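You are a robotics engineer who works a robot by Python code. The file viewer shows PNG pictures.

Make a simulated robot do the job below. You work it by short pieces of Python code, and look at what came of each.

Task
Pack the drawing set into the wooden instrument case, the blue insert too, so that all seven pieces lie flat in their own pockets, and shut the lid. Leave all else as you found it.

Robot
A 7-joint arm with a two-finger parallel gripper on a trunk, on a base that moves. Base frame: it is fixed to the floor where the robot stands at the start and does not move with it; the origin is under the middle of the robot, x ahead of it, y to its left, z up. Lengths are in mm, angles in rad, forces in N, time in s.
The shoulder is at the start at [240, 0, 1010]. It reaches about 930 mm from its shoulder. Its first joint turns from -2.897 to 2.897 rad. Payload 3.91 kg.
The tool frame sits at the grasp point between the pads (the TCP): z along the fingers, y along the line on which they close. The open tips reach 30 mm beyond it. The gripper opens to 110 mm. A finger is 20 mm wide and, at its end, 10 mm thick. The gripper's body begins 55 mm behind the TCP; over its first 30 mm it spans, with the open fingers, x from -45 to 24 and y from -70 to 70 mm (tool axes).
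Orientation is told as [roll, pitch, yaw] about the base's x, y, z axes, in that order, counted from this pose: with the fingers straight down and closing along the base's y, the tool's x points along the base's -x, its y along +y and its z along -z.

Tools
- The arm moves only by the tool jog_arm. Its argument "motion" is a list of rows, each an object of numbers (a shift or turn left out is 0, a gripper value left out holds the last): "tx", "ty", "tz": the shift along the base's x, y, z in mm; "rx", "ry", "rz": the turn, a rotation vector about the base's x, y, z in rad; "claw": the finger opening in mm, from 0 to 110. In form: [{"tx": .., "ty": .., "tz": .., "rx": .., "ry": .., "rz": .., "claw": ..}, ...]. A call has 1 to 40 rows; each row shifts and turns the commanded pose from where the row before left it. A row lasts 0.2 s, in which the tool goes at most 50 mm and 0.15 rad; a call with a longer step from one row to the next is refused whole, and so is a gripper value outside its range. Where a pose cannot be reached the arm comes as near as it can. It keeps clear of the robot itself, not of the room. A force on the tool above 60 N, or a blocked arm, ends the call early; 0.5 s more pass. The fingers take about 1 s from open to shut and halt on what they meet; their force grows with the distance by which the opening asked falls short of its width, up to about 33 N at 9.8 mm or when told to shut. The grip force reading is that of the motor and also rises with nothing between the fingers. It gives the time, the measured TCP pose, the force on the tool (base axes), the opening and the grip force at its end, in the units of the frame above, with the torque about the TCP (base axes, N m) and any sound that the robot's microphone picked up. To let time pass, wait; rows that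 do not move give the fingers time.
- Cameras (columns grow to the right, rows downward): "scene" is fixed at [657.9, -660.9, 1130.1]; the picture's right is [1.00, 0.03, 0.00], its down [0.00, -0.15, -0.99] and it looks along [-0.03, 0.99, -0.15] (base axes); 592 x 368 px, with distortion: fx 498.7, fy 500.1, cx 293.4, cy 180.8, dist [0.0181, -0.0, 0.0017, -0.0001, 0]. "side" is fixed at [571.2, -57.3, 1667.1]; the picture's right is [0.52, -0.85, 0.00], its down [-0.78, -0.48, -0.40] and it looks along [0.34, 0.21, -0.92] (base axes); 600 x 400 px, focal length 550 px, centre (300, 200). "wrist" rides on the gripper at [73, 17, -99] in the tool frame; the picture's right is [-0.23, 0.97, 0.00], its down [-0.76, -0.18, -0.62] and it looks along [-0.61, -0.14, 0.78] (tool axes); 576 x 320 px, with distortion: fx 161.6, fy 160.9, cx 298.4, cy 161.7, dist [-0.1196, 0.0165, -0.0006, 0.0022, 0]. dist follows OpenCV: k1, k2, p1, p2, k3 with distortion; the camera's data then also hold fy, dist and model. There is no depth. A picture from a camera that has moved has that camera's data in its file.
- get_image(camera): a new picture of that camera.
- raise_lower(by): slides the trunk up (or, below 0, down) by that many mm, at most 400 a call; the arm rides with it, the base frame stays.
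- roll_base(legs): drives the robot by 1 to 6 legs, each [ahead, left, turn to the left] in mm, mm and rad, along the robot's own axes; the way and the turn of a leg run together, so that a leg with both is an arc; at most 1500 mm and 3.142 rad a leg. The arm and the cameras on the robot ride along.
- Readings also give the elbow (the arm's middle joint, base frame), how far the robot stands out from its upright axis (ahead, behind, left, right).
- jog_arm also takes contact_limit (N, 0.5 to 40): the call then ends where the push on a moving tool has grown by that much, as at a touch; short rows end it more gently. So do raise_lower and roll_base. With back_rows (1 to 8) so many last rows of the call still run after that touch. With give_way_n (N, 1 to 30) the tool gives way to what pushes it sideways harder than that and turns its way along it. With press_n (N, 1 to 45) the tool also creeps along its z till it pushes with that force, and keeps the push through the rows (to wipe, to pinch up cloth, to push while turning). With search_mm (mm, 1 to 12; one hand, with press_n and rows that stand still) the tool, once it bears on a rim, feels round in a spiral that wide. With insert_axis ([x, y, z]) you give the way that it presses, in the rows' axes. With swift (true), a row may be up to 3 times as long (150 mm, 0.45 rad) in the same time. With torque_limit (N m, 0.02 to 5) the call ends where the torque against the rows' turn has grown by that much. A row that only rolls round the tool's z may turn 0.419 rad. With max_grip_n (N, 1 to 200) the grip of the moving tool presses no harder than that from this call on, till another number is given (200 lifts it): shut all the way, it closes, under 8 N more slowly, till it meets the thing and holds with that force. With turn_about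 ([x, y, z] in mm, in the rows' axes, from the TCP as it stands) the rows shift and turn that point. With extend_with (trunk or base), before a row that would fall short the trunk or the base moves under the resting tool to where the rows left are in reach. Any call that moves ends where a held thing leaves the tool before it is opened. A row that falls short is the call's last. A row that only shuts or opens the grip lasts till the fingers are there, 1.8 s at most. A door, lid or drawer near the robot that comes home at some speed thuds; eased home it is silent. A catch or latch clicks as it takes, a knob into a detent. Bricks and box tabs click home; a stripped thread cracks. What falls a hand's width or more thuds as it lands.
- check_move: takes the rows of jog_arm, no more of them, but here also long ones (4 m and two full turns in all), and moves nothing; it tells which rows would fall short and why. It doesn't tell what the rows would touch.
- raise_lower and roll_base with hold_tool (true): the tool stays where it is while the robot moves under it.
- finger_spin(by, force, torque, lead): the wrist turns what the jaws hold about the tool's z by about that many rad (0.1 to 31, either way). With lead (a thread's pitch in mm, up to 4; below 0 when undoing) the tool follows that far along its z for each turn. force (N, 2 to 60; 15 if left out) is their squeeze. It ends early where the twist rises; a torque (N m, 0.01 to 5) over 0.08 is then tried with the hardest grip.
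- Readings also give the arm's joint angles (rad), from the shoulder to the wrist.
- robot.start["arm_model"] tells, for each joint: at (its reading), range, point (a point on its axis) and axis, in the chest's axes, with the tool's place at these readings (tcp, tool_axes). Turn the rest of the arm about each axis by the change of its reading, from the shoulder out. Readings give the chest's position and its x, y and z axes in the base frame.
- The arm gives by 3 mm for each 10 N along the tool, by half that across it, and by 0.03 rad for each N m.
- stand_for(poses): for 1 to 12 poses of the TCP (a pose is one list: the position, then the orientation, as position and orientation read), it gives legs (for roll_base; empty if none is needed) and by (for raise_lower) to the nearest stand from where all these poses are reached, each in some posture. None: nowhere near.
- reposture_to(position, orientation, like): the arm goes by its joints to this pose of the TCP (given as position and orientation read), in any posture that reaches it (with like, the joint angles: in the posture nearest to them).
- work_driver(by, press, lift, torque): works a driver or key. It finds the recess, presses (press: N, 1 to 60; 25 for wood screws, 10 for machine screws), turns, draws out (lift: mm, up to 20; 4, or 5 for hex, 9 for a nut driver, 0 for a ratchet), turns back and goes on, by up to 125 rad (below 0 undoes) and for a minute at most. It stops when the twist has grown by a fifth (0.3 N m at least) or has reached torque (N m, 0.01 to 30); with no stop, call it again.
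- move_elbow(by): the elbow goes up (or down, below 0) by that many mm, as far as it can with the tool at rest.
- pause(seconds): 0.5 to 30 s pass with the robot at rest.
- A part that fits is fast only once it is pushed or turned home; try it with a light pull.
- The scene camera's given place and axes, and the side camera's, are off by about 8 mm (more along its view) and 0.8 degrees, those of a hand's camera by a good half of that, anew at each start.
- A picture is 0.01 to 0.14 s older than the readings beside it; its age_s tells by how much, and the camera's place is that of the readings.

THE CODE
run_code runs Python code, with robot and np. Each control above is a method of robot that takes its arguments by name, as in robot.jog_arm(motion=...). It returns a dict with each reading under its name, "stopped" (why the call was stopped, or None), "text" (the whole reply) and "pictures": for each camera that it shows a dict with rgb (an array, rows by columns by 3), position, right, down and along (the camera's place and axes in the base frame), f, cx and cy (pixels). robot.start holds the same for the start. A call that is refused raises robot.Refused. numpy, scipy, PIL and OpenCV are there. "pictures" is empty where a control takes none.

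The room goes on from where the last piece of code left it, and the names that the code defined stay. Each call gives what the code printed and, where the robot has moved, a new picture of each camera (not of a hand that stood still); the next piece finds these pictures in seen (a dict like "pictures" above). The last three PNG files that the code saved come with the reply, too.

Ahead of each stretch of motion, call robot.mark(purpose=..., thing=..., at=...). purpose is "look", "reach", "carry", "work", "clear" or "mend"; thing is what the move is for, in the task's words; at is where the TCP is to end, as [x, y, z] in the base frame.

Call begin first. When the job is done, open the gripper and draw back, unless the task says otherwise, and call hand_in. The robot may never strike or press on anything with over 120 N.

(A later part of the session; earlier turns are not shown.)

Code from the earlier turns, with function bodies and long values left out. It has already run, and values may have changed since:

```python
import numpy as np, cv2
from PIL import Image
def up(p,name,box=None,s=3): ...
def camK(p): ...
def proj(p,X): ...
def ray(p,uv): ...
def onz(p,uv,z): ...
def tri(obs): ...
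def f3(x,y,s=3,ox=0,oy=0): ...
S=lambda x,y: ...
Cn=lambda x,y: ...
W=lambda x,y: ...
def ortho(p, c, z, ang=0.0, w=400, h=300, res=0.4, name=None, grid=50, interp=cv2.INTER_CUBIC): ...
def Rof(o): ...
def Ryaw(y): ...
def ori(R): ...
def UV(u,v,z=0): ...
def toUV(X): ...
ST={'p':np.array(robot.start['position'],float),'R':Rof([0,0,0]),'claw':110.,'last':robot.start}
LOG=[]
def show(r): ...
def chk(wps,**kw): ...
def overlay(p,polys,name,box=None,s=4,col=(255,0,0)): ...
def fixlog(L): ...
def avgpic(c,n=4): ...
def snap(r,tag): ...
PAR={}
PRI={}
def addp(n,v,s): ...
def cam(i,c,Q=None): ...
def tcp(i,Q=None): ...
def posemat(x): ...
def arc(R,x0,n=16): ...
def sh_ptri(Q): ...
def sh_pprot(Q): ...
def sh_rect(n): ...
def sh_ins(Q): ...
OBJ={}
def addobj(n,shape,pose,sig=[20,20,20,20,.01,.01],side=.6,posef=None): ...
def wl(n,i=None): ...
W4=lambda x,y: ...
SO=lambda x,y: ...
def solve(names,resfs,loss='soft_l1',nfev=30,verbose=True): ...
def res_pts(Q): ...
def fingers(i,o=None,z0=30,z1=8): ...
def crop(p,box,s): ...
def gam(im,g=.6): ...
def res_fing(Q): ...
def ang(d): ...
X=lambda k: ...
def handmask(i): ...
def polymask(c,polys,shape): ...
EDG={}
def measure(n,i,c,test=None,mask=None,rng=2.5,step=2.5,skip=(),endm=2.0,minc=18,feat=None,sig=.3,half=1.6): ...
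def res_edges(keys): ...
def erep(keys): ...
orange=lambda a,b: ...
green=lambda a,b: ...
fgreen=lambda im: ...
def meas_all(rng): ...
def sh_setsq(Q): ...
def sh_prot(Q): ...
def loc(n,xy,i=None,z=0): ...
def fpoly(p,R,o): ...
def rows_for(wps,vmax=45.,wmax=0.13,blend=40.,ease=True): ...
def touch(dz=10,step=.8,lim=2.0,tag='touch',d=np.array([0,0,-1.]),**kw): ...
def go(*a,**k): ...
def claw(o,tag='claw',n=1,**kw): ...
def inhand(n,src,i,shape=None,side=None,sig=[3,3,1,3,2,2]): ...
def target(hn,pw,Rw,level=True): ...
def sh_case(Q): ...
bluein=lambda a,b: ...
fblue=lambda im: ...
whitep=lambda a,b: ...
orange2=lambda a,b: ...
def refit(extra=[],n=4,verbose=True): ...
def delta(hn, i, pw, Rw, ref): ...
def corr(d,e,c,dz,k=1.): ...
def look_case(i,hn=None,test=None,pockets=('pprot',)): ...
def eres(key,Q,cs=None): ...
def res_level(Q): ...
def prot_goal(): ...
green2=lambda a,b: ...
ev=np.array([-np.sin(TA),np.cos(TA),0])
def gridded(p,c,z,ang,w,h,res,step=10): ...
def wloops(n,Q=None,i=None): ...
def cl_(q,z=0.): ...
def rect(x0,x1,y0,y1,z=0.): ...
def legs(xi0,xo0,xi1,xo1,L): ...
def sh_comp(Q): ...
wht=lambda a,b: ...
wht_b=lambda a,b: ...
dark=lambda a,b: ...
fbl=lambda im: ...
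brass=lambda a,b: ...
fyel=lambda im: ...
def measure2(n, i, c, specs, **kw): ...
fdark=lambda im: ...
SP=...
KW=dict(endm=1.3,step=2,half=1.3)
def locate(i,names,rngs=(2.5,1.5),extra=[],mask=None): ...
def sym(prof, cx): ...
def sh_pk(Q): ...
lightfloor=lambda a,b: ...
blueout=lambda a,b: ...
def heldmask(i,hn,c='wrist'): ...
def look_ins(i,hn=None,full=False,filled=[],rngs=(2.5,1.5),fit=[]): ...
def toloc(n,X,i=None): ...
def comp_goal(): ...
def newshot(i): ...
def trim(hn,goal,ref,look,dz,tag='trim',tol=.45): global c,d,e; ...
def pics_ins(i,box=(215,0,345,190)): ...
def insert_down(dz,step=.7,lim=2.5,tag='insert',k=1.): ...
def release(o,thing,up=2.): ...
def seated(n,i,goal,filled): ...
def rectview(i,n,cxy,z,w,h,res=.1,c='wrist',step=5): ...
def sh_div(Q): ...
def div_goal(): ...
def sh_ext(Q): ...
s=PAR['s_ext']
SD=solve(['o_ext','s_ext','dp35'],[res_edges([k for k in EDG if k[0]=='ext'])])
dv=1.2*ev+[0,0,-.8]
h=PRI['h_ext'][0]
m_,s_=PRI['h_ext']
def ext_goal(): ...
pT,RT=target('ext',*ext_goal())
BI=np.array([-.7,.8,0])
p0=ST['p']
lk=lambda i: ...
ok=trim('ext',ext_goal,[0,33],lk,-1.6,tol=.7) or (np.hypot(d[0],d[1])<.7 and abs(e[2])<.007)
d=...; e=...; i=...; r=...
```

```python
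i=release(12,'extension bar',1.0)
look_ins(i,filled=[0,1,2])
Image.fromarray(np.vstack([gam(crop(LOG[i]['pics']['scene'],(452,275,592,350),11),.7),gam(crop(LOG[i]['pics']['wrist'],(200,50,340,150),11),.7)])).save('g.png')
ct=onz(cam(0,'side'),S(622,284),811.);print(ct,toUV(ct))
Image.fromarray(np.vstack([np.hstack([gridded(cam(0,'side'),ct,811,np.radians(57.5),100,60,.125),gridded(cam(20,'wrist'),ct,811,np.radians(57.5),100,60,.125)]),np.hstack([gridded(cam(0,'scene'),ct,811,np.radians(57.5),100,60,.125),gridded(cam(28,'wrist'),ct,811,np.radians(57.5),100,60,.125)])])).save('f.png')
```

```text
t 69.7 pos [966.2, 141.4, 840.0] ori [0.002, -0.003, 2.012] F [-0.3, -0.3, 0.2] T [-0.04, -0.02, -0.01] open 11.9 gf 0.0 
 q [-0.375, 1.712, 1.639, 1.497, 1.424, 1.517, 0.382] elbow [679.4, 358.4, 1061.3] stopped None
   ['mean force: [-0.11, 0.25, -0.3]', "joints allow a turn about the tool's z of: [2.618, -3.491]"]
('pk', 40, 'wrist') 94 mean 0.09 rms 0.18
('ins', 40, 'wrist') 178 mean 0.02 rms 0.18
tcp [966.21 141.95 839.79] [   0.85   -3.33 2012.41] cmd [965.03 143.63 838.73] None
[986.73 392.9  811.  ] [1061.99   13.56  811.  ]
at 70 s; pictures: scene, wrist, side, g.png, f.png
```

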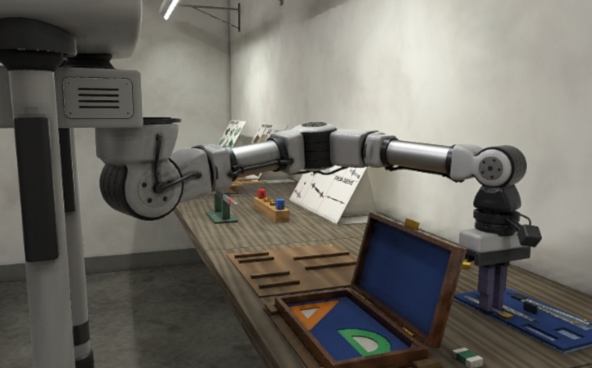

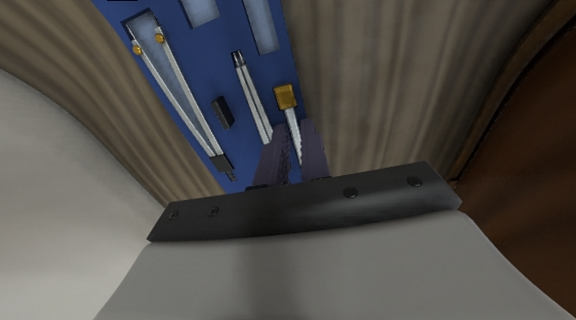

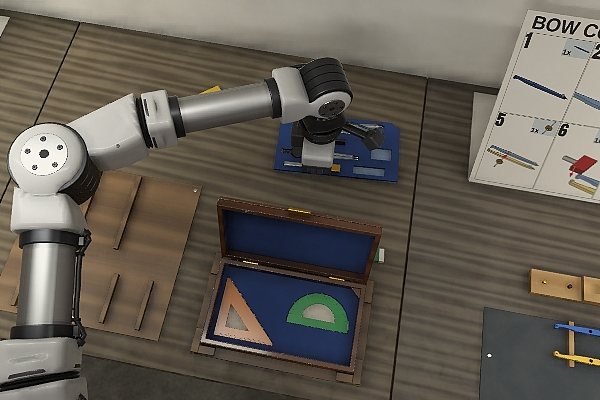

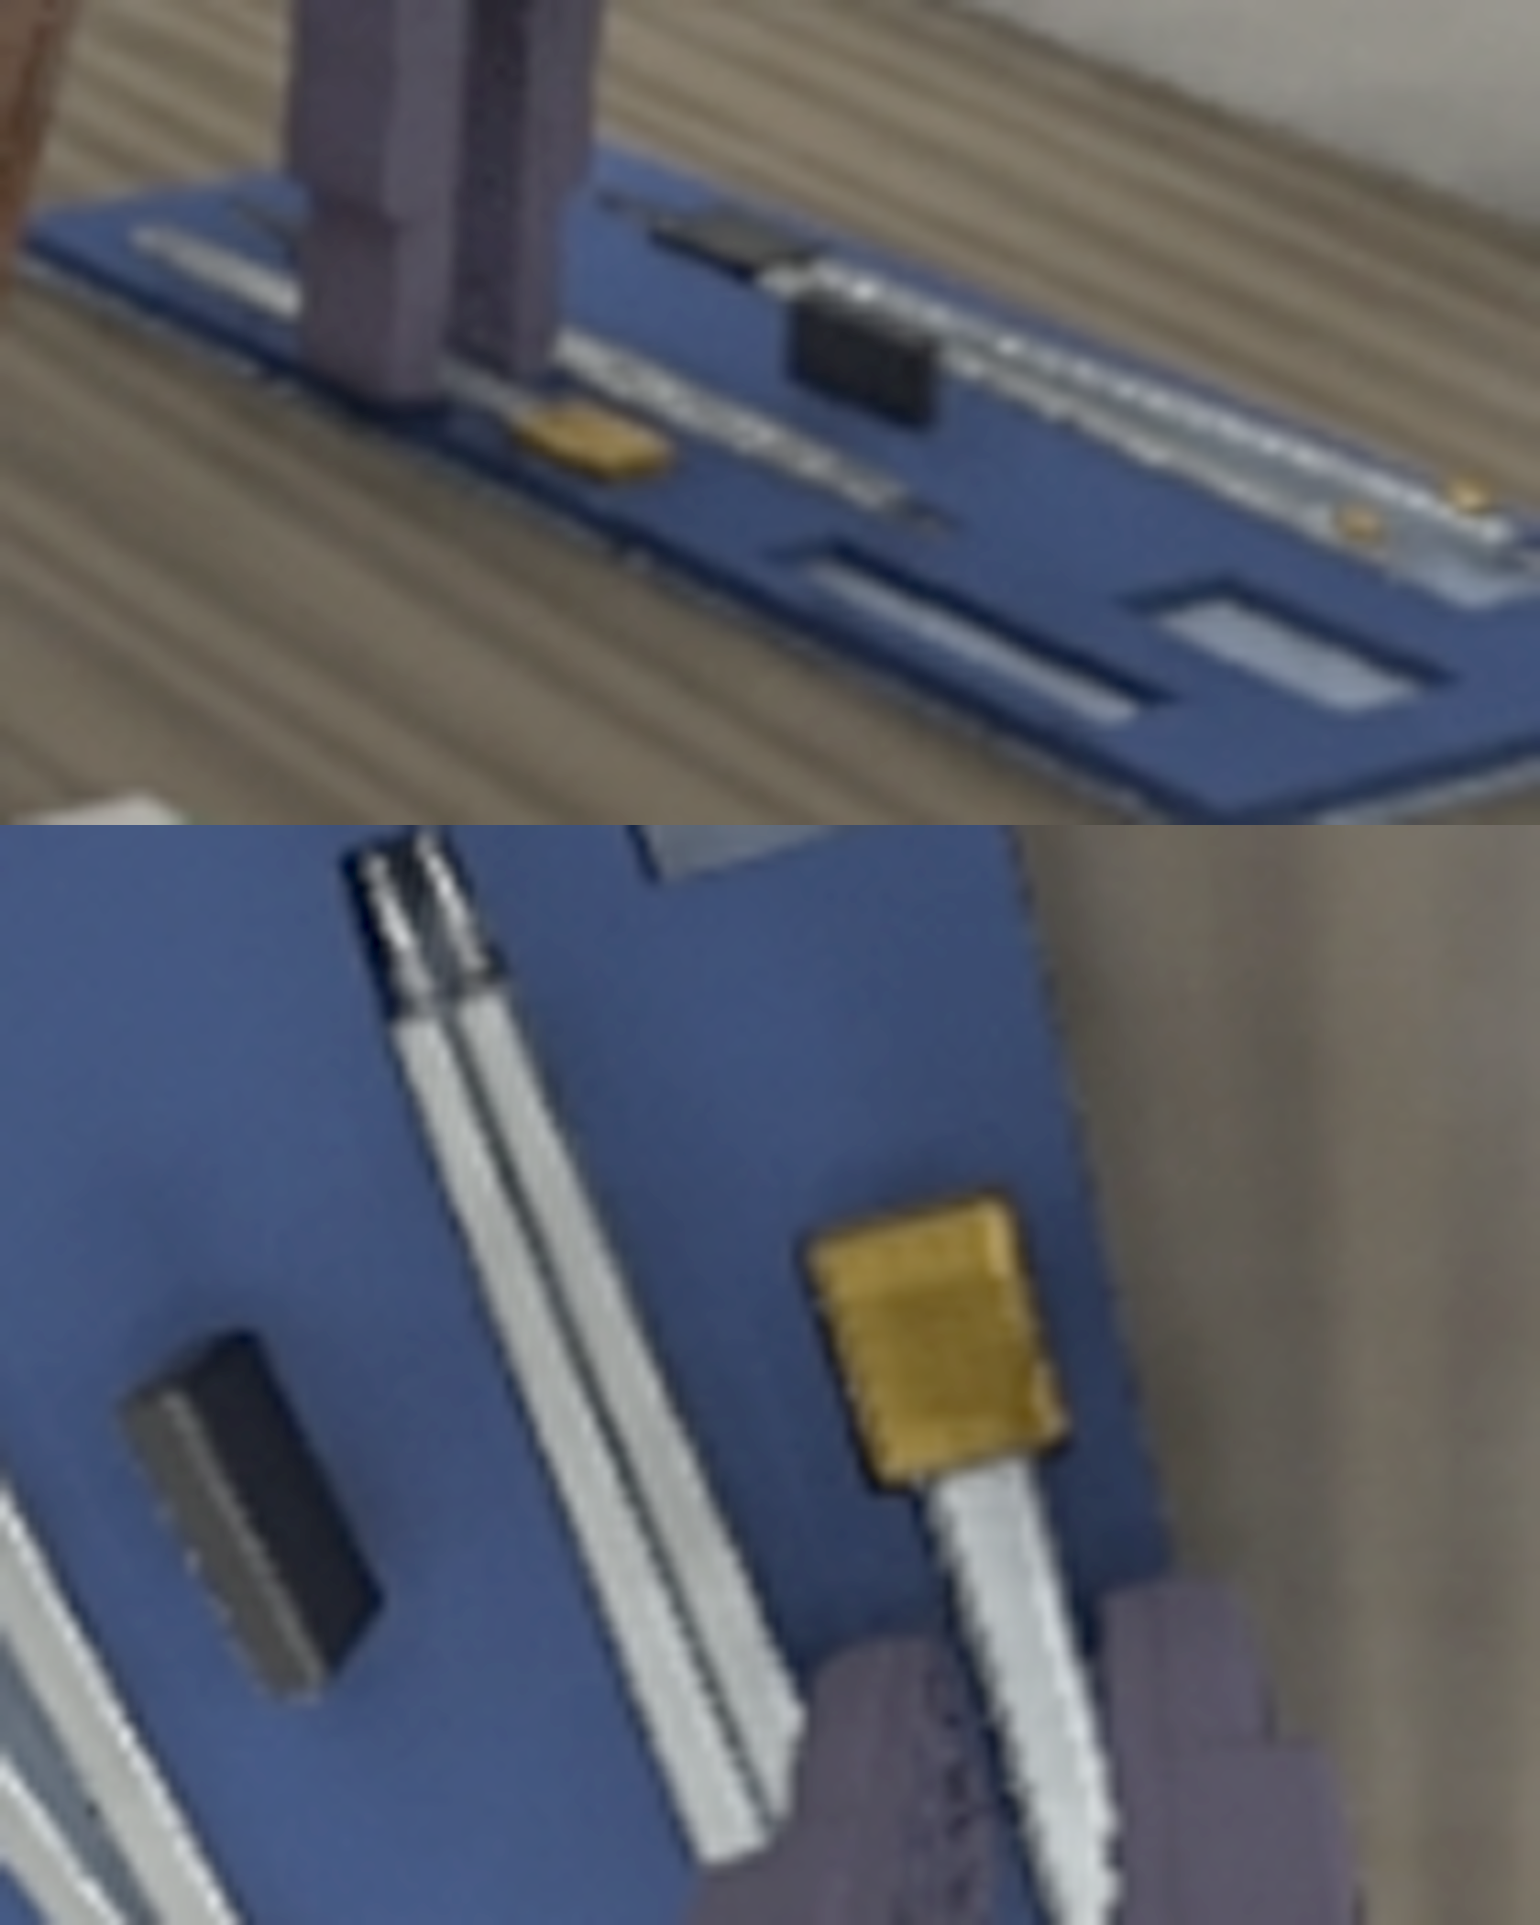

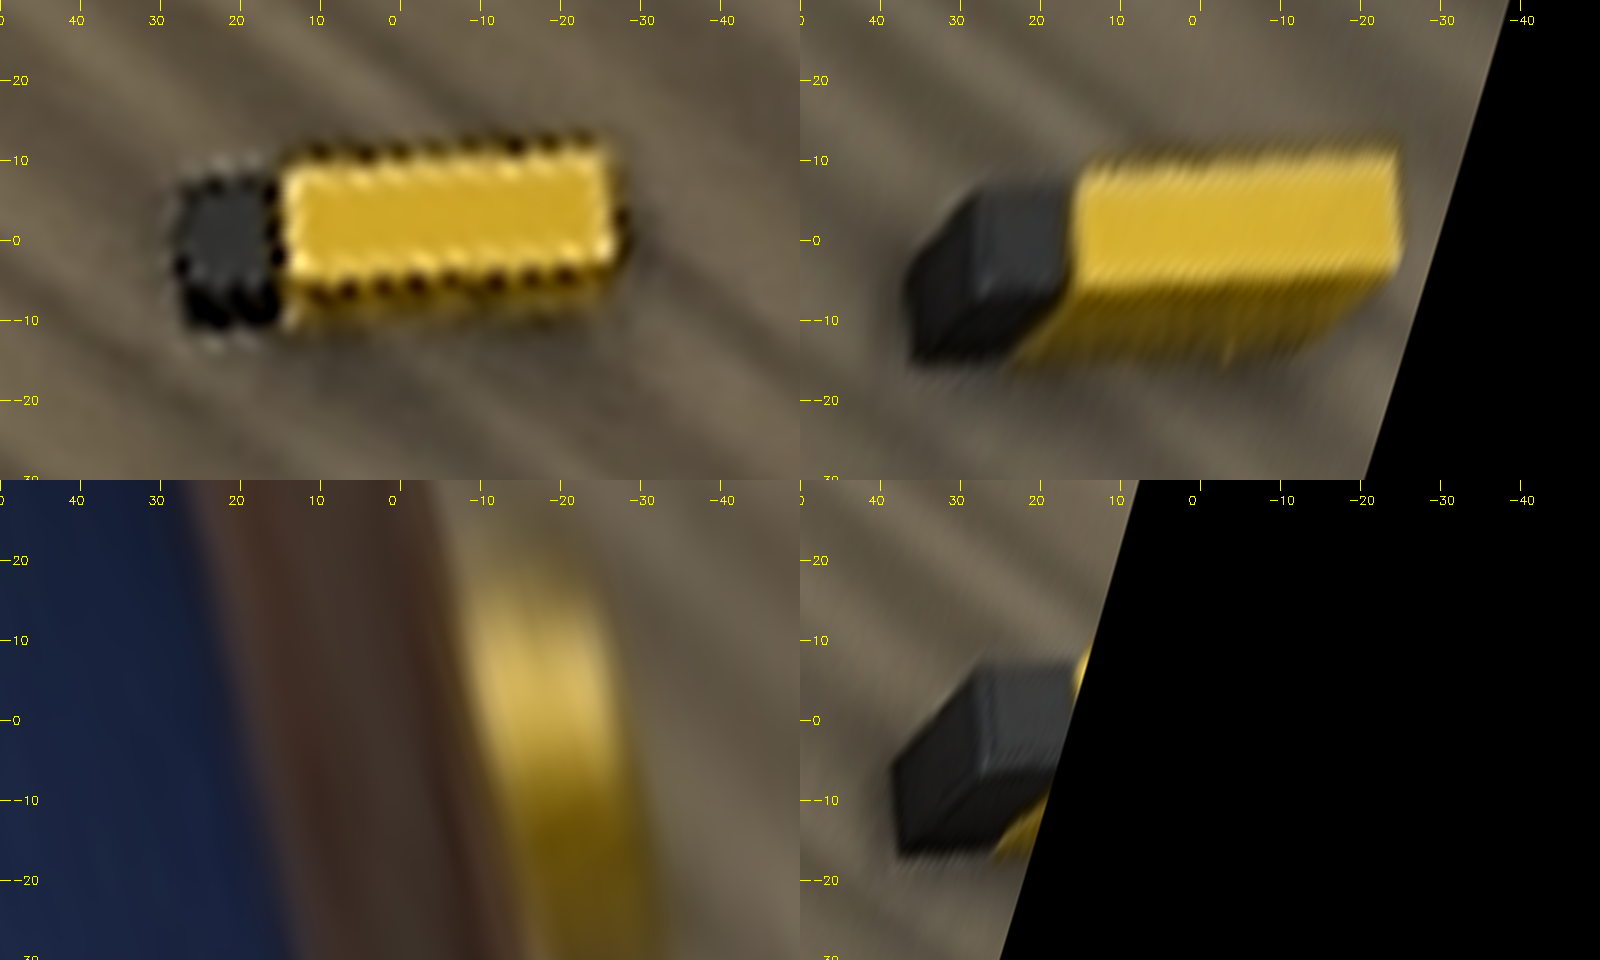

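```python
def sh_tube(Q):
    w,L,j,wc,hz=Q['s_tube'];return [(rect(-w,w,-L,j),10),(rect(-wc,wc,j,L,hz),10)]
a=np.radians(57.5);c0=ct+2.4*np.array([np.cos(a),np.sin(a),0])+1*np.array([-np.sin(a),np.cos(a),0])
addp('s_tube',[6.7,26.4,14.5,6.7,0],[1,1,2,1,.7]);addobj('tube',sh_tube,[*c0,60.7,0,0],[10,10,3,10,.05,.05],side=0)
yel=lambda a,b:a[0]-a[2]>70 and a.mean()>b.mean()+8
blk=lambda a,b:a.max()<85 and a.max()-a.min()<18 and b.mean()>a.mean()+12
SP['tube']=[([0],yel,lambda im:(im[...,0]+im[...,1])/2,[]),([1],blk,lambda im:im[...,0],[(1,0)])]
for rng in(2,1.3):
    for i_,c_ in[(0,'side'),(20,'wrist')]: measure2('tube',i_,c_,SP['tube'][:1],rng=rng,sig=.4,**KW)
    SD=solve(['o_tube','s_tube'],[res_edges([k for k in EDG if k[0]=='tube'])])
print(PAR['o_tube'],PAR['s_tube'],SD)
g=loc('tube',[0,0]);yawg=np.radians(PAR['o_tube'][3]+90);gp=np.array([g[0],g[1],837.5]);print(gp,toUV(gp),yawg)
robot.mark(purpose='reach',thing='lead tube',at=gp.round(1).tolist())
p0=ST['p']
wp=[(p0+[0,0,45],),(gp+[0,0,42],Ryaw(yawg),28),(gp+[0,0,3],)]
chk(wp)
r=go(wp,'at lead tube',blend=30,extra=[{},{}])
i=len(LOG)-1
for rng in(3,1.5):
    measure2('tube',i,'wrist',SP['tube'],rng=rng,**KW);SD=solve(['o_tube','s_tube','dp%d'%i],[res_edges([k for k in EDG if k[0]=='tube'])])
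print(PAR['o_tube'],PAR['s_tube'],SD,tcp(i)[0],ori(tcp(i)[1]));erep([k for k in EDG if k[0]=='tube'])
overlay(cam(i,'wrist'),wl('tube')+fingers(i),'h.png',(230,60,360,190),8);
```

```text
cost 4.529479141751207 108 it 3
cost 4.68998252164426 108 it 1
[988.75 395.85 809.59  60.87   0.     0.  ] [ 6.84 26.31 14.08  6.7   0.  ] {'o_tube': array([0.92, 0.46, 0.31, 0.43, 0.05, 0.05]), 's_tube': array([0.09, 0.89, 0.92, 1.  , 0.7 ])}
[988.75 395.85 837.5 ] [1064.93   15.6   837.5 ] 2.633126329707484
9 every row is in reach
t 72.0 pos [989.0, 394.8, 842.4] ori [0.004, 0.003, 2.635] F [1.0, 0.1, 1.2] T [-0.02, 0.0, 0.04] open 28.3 gf 0.0 
 q [-0.585, 1.698, 1.67, 1.115, 1.408, 1.536, 0.353] elbow [628.3, 419.8, 1054.6] stopped None
   ['mean force: [-0.04, 0.12, 0.21]', "joints allow a turn about the tool's z of: [2.618, -3.316]"]
 log 41 at lead tube err [ 0.25 -1.05  1.9 ]
  mean pose [987.8  394.75 842.36] [   4.17    2.68 2634.63]
cost 47.98733188577682 170 it 4
cost 25.32533705790644 169 it 2
[987.64 396.   809.94  61.06  -0.01  -0.  ] [ 6.75 26.77 13.13  6.7   0.12] {'o_tube': array([0.46, 0.2 , 0.26, 0.22, 0.05, 0.05]), 's_tube': array([0.05, 0.3 , 0.3 , 1.  , 0.67]), 'dp41': array([0.49, 0.22, 0.59, 1.79, 1.79, 1.76])} [989.03 394.86 843.2 ] [0.   0.   2.63]
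('tube', 0, 'side') 24 mean -0.08 rms 0.12
('tube', 20, 'wrist') 73 mean -0.05 rms 0.10
('tube', 41, 'wrist') 55 mean 0.04 rms 0.15
at 72 s; pictures: scene, wrist, side, h.png
```

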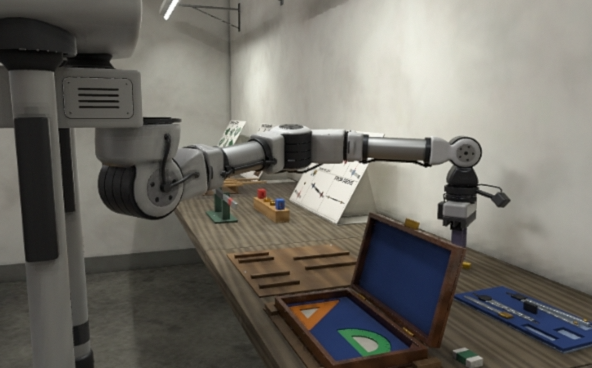

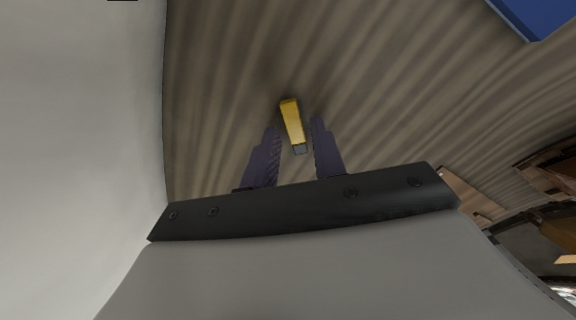

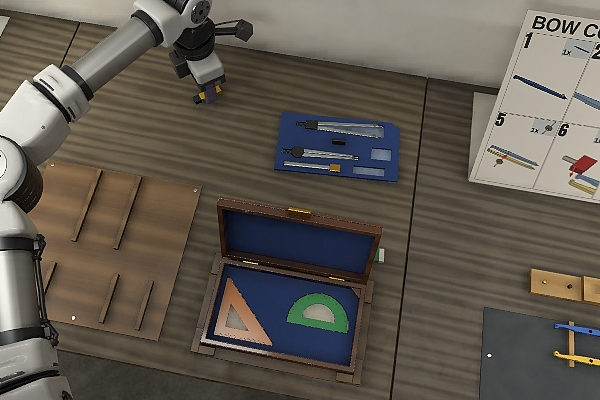

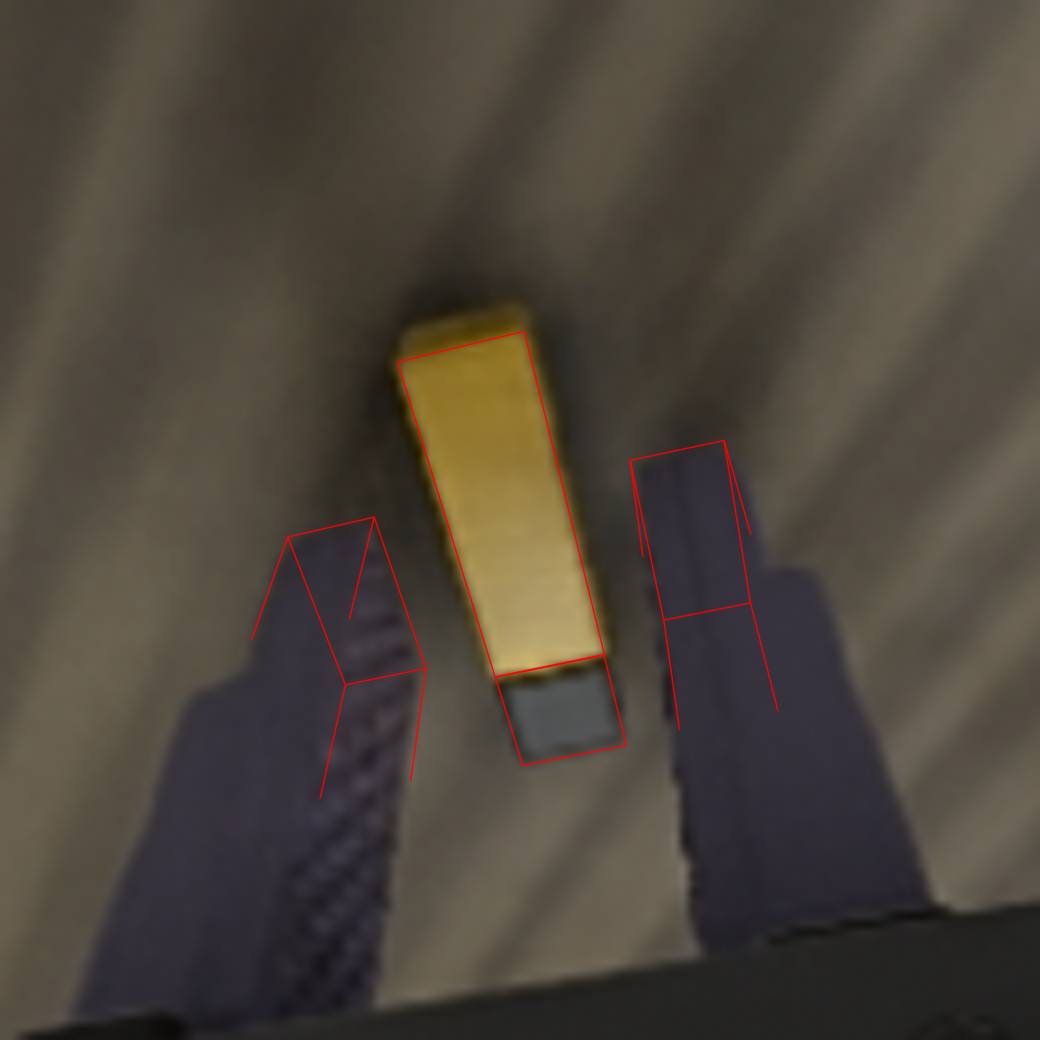

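```python
dv=np.array([-.6,.5,-7.])
r=robot.jog_arm(motion=[dict(tx=-.6,ty=.5,tz=-4.5),dict(tz=-2.5),{},{'claw':0.},{}],max_grip_n=15);show(r);ST['claw']=0.;ST['p']=ST['p']+dv;i=snap(r,'grip tube');newshot(i);print(LOG[i]['p'])
inhand('tube','tube',i,sig=[1,.25,1,.12,.3,.3]);h=PRI['h_tube'][0];h[1]=0.;h[3]=-90.05;h[4:]=0;PAR['h_tube']=h.copy()
for rng in(2.5,1.5):
    measure2('tube_h',i,'wrist',SP['tube'],rng=rng,**KW);SD=solve(['h_tube'],[res_edges([('tube_h',i,'wrist')])],verbose=False)
erep([('tube_h',i,'wrist')]);print(PRI['h_tube'][0],PAR['h_tube'],SD)
Image.fromarray(np.vstack([rectview(41,'tube',(0,0),0,80,26,res=.06),rectview(i,'tube_h',(0,0),0,80,26,res=.06),rectview(40,'ins',(-44,-58),0,80,26,res=.06),rectview(23,'ins',(-44,-58),0,80,26,res=.06)])).save('f.png')
```

```text
t 74.1 pos [988.1, 395.1, 834.5] ori [0.004, 0.003, 2.634] F [0.4, 0.3, 0.4] T [0.02, 0.05, -0.02] open 13.1 gf 13.8 
 q [-0.586, 1.689, 1.677, 1.119, 1.415, 1.527, 0.353] elbow [628.7, 418.8, 1048.0] stopped None
   ['mean force: [-0.09, 0.12, 0.09]', "joints allow a turn about the tool's z of: [2.618, -3.316]"]
[987.36 395.53 834.67]
('tube_h', 42, 'wrist') 21 mean -0.08 rms 0.17
[  0.05   0.   -24.72 -90.05   0.     0.  ] [  0.6    0.13 -24.42 -90.07  -0.09  -0.02] {'h_tube': array([0.22, 0.11, 0.59, 0.12, 0.28, 0.3 ])}
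at 74 s; pictures: scene, wrist, side, f.png
```

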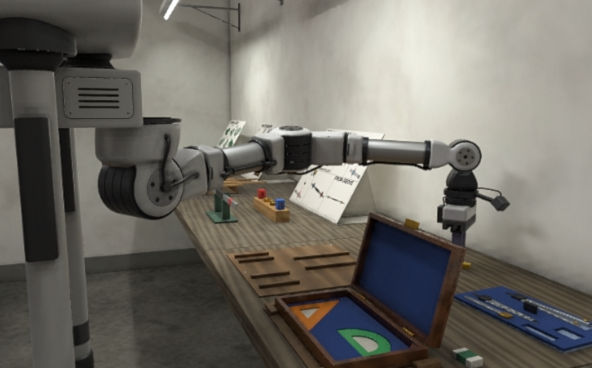

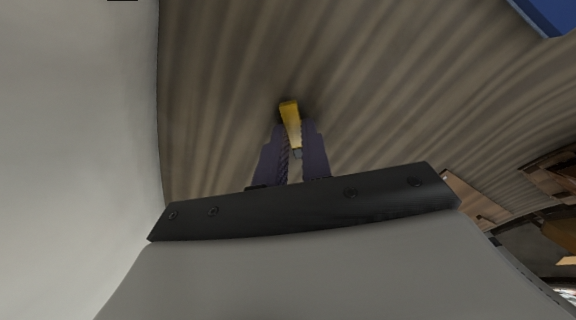

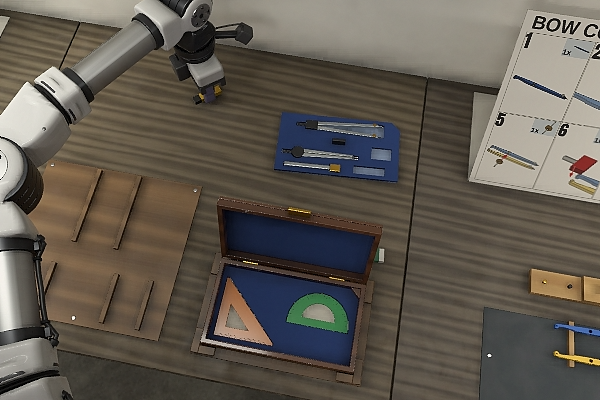

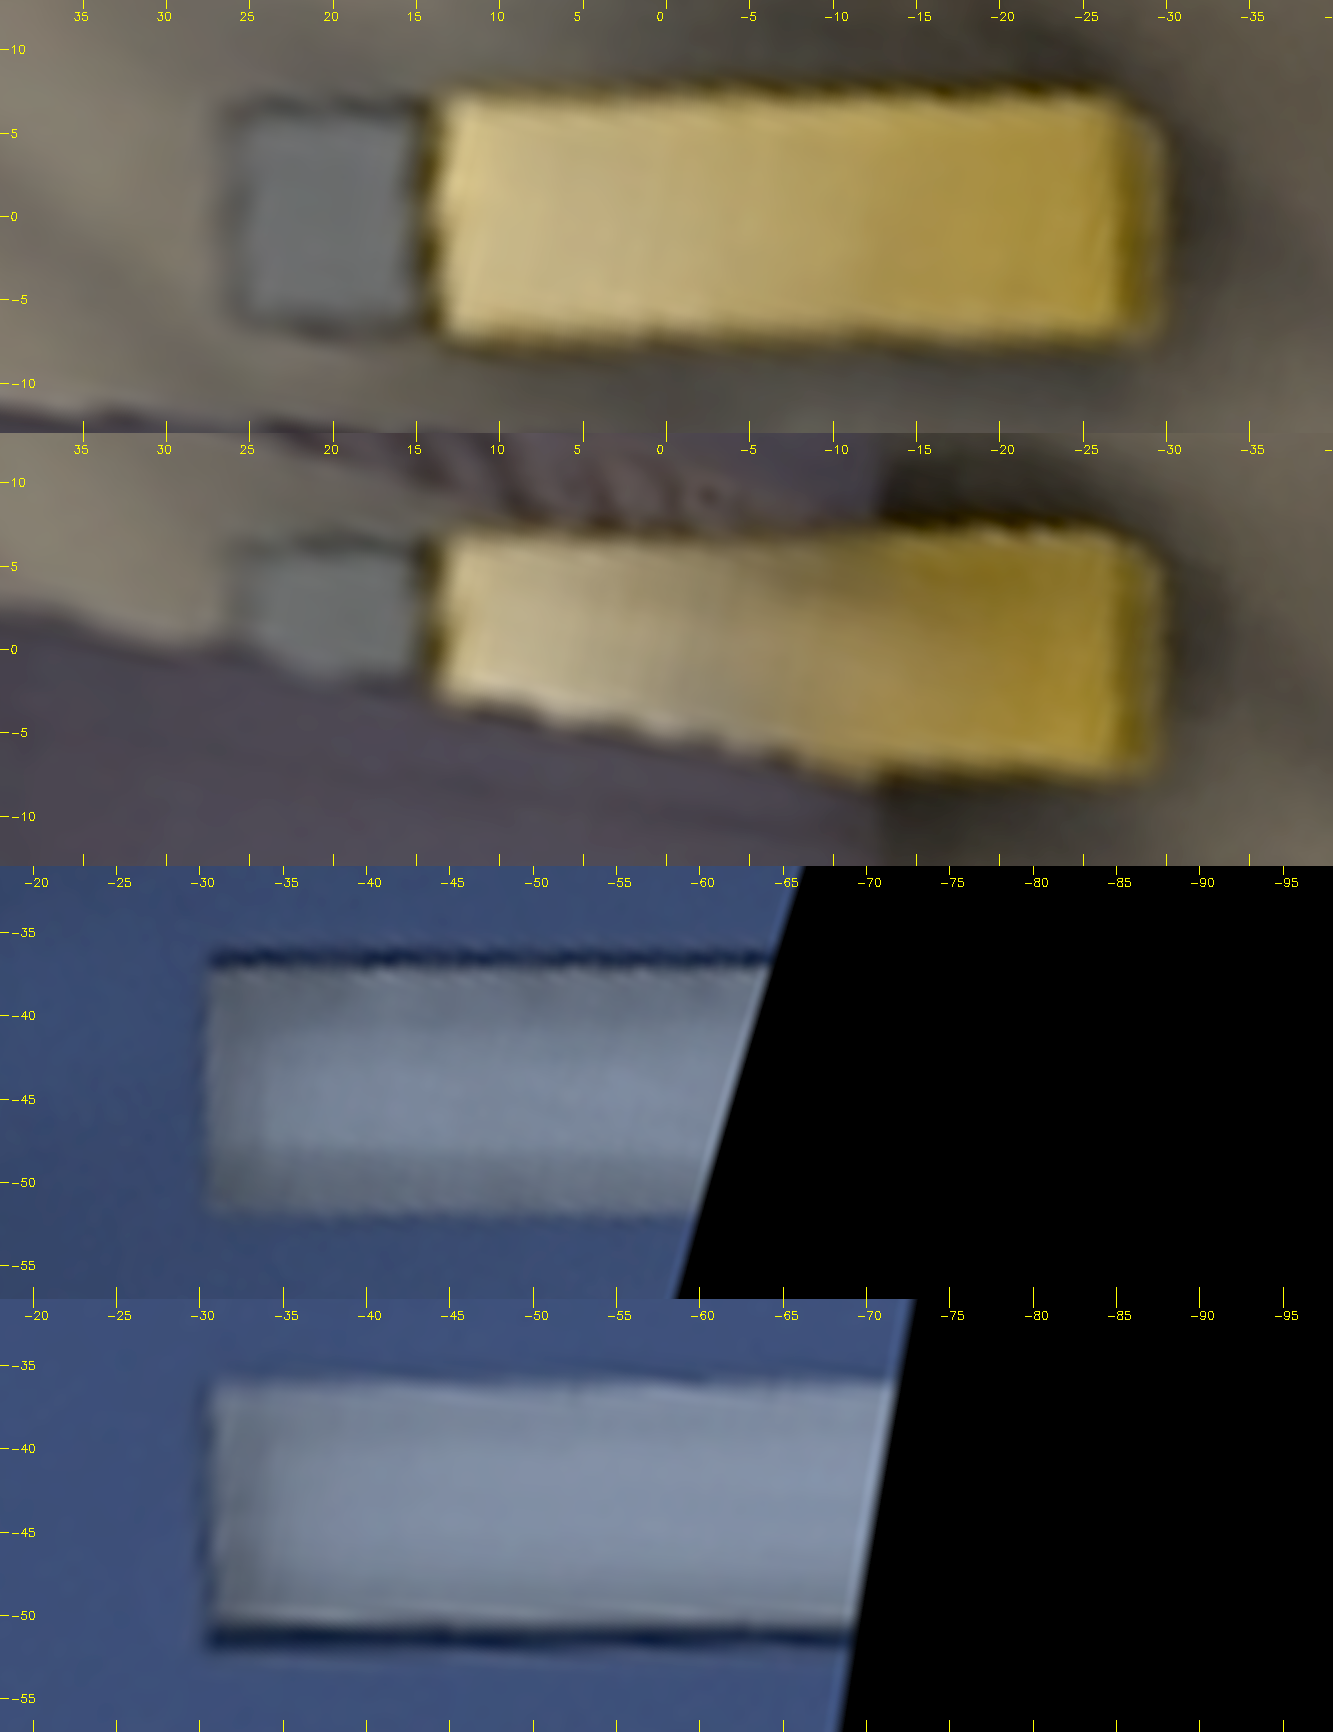

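```python
def tube_goal(): return loc('ins',[-44.,-57.8],z=4),posemat(PAR['o_ins'])[1]
pT,RT=target('tube',*tube_goal());print(pT,toUV(pT),ori(RT))
robot.mark(purpose='carry',thing='lead tube',at=pT.round(1).tolist())
BI=np.array([-1.2,.7,0])
p0=ST['p']
r=go([(p0+[0,0,42],),(pT+BI+[0,0,38],RT),(pT+BI+[0,0,12],)],'over tube pocket',blend=30,extra=[{'tz':-2.},{'tz':-2.},{},{}]);ST['p']=ST['p']-[0,0,4]
i=len(LOG)-1
SP['tube']=[([0],lambda a,b:a[0]-a[2]>50 and a.mean()>b.mean()+8,lambda im:(im[...,0]+im[...,1])/2,[])]
lk=lambda i:look_ins(i,'tube',filled=[0,1,2])
lk(i);d,e,c=delta('tube',i,*tube_goal(),[0,0])
Image.fromarray(gam(overlay(cam(i,'wrist'),wl('pk')+wl('ins')+wl('tube_h',i),None,(130,30,350,190),7),.7)).save('f.png')
```

```text
[1008.21   60.05  837.24] [ 962.87 -304.91  837.24] [0.   0.   2.01]
t 77.0 pos [1008.0, 60.2, 844.7] ori [0.005, 0.001, 2.022] F [-0.3, -0.2, -1.0] T [0.05, 0.02, 0.03] open 13.1 gf 13.5 
 q [-0.127, 1.709, 1.653, 1.26, 1.408, 1.536, 0.361] elbow [722.0, 280.3, 1058.9] stopped None
   ['mean force: [-0.56, 0.09, -0.31]', "joints allow a turn about the tool's z of: [2.618, -3.491]"]
 log 43 over tube pocket err [ 0.99 -0.55 -4.54]
  mean pose [1007.44   60.86  845.38] [   6.24    1.73 2022.33]
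('pk', 43, 'wrist') 58 mean 0.13 rms 0.25
('ins', 43, 'wrist') 116 mean -0.07 rms 0.40
('tube_h', 43, 'wrist') 23 mean -0.05 rms 0.16
tcp [1007.77   60.98  845.95] [   4.87    2.53 2021.66] cmd [1007.01   60.75  845.24] [  0.57   0.16 -24.5  -90.06  -0.18  -0.06]
delta at ref [ 0.54 -0.79 -8.63] turn mrad [ 6.68 -0.98 -7.46]
at 77 s; pictures: scene, wrist, side, f.png
```

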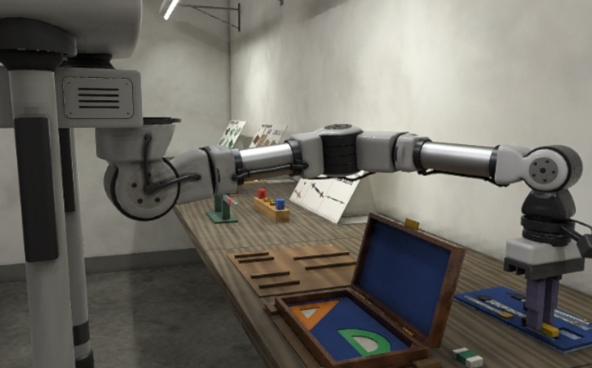

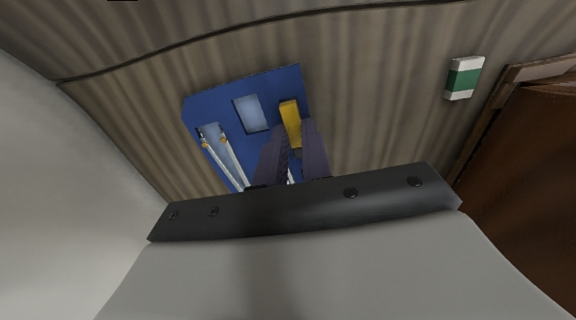

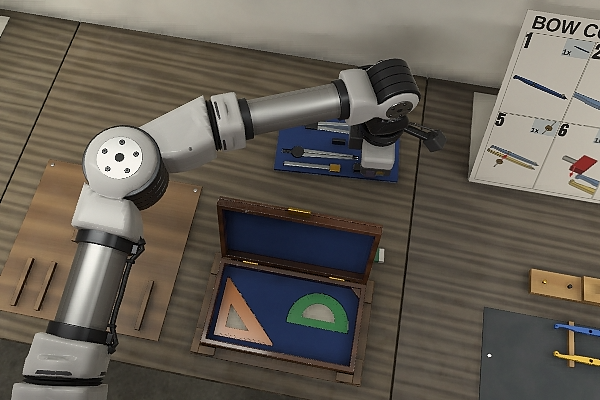

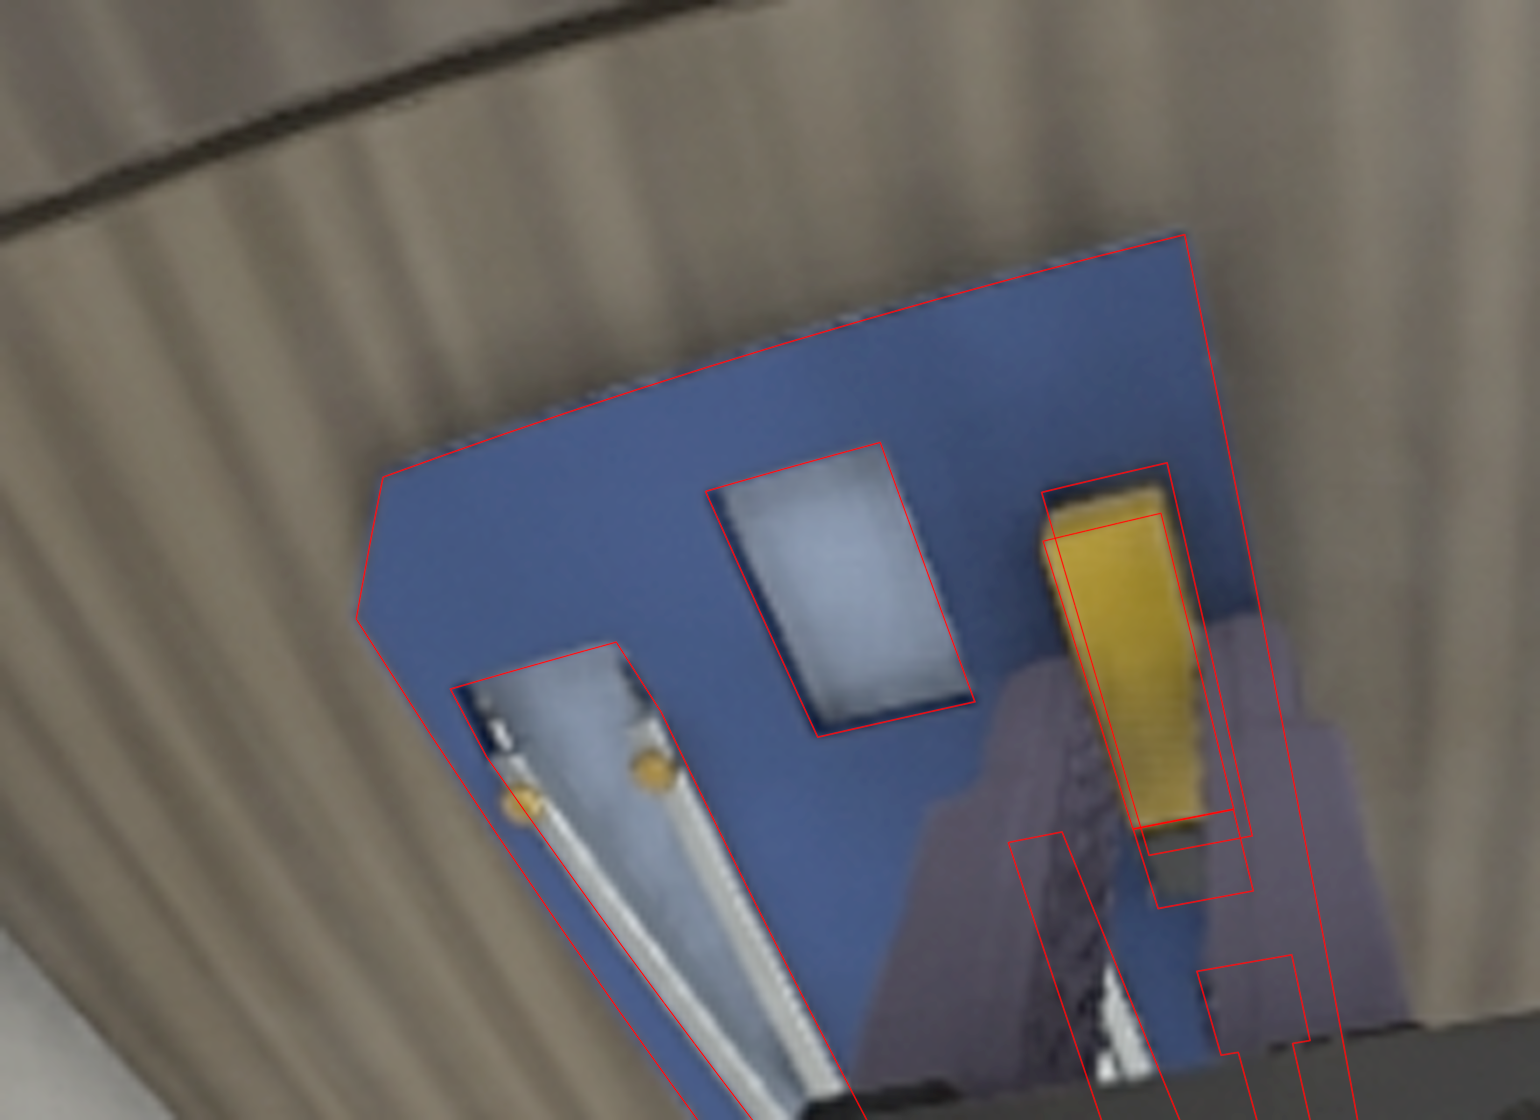

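```python
_measure2=measure2
def measure2(n,i,c,specs,**kw):
    k=_measure2(n,i,c,specs,**kw)
    if n in('ins','ins_h') and c=='wrist':
        l,t,zz=wloops(n,None,i)[0];C=cam(i,c)['position'];E=EDG[n,i,c]
        bad=[e_ for e_ in range(len(l)-1) if (C-l[e_])@np.cross(l[e_+1]-l[e_],zz)/np.linalg.norm(l[e_+1]-l[e_])>3]
        EDG[n,i,c]=E[~np.isin(E[:,1],bad)]
    return len(EDG[n,i,c])
lk(i);d,e,c=delta('tube',i,*tube_goal(),[0,0])
d[:2]*=.8;e*=.6
ok=trim('tube',tube_goal,[0,0],lk,-2.2,tol=.6) or (np.hypot(d[0],d[1])<.6 and abs(e[2])<.012)
if ok:
    r=insert_down(7,k=.5);i=len(LOG)-1;lk(i);d,e,c=delta('tube',i,*tube_goal(),[0,0])
i=len(LOG)-1
pics_ins(i,(225,70,335,180))
```

```text
('pk', 43, 'wrist') 57 mean 0.15 rms 0.19
('ins', 43, 'wrist') 55 mean 0.03 rms 0.10
('tube_h', 43, 'wrist') 23 mean -0.05 rms 0.16
tcp [1007.88   60.68  846.15] [   6.04    1.35 2022.81] cmd [1007.01   60.75  845.24] [  0.57   0.16 -24.51 -90.06  -0.18  -0.06]
delta at ref [ 0.46 -0.5  -8.83] turn mrad [ 6.11 -2.55 -8.61]
t 77.7 pos [1009.8, 58.4, 845.1] ori [0.002, -0.006, 2.013] F [0.0, -0.8, -0.2] T [-0.04, 0.04, 0.05] open 13.1 gf 13.9 
 q [-0.12, 1.709, 1.656, 1.253, 1.412, 1.539, 0.37] elbow [721.9, 278.3, 1058.6] stopped None
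   ['mean force: [0.25, 0.2, 0.19]', "joints allow a turn about the tool's z of: [2.618, -3.665]"]
 log 44 trim err [ 2.42 -1.95  2.06]
  mean pose [1008.69   59.16  845.19] [   1.98   -5.36 2013.65]
('pk', 44, 'wrist') 56 mean 0.17 rms 0.18
('ins', 44, 'wrist') 54 mean 0.02 rms 0.13
('tube_h', 44, 'wrist') 22 mean -0.01 rms 0.13
tcp [1008.76   60.53  845.13] [   2.19   -5.88 2013.94] cmd [1007.38   60.35  843.04] [  0.59   0.15 -24.57 -90.05  -0.22  -0.09]
delta at ref [-0.42 -0.57 -7.75] turn mrad [-1.51 -1.44  0.14]
at 78 s; pictures: scene, wrist, side, f.png, g.png
```

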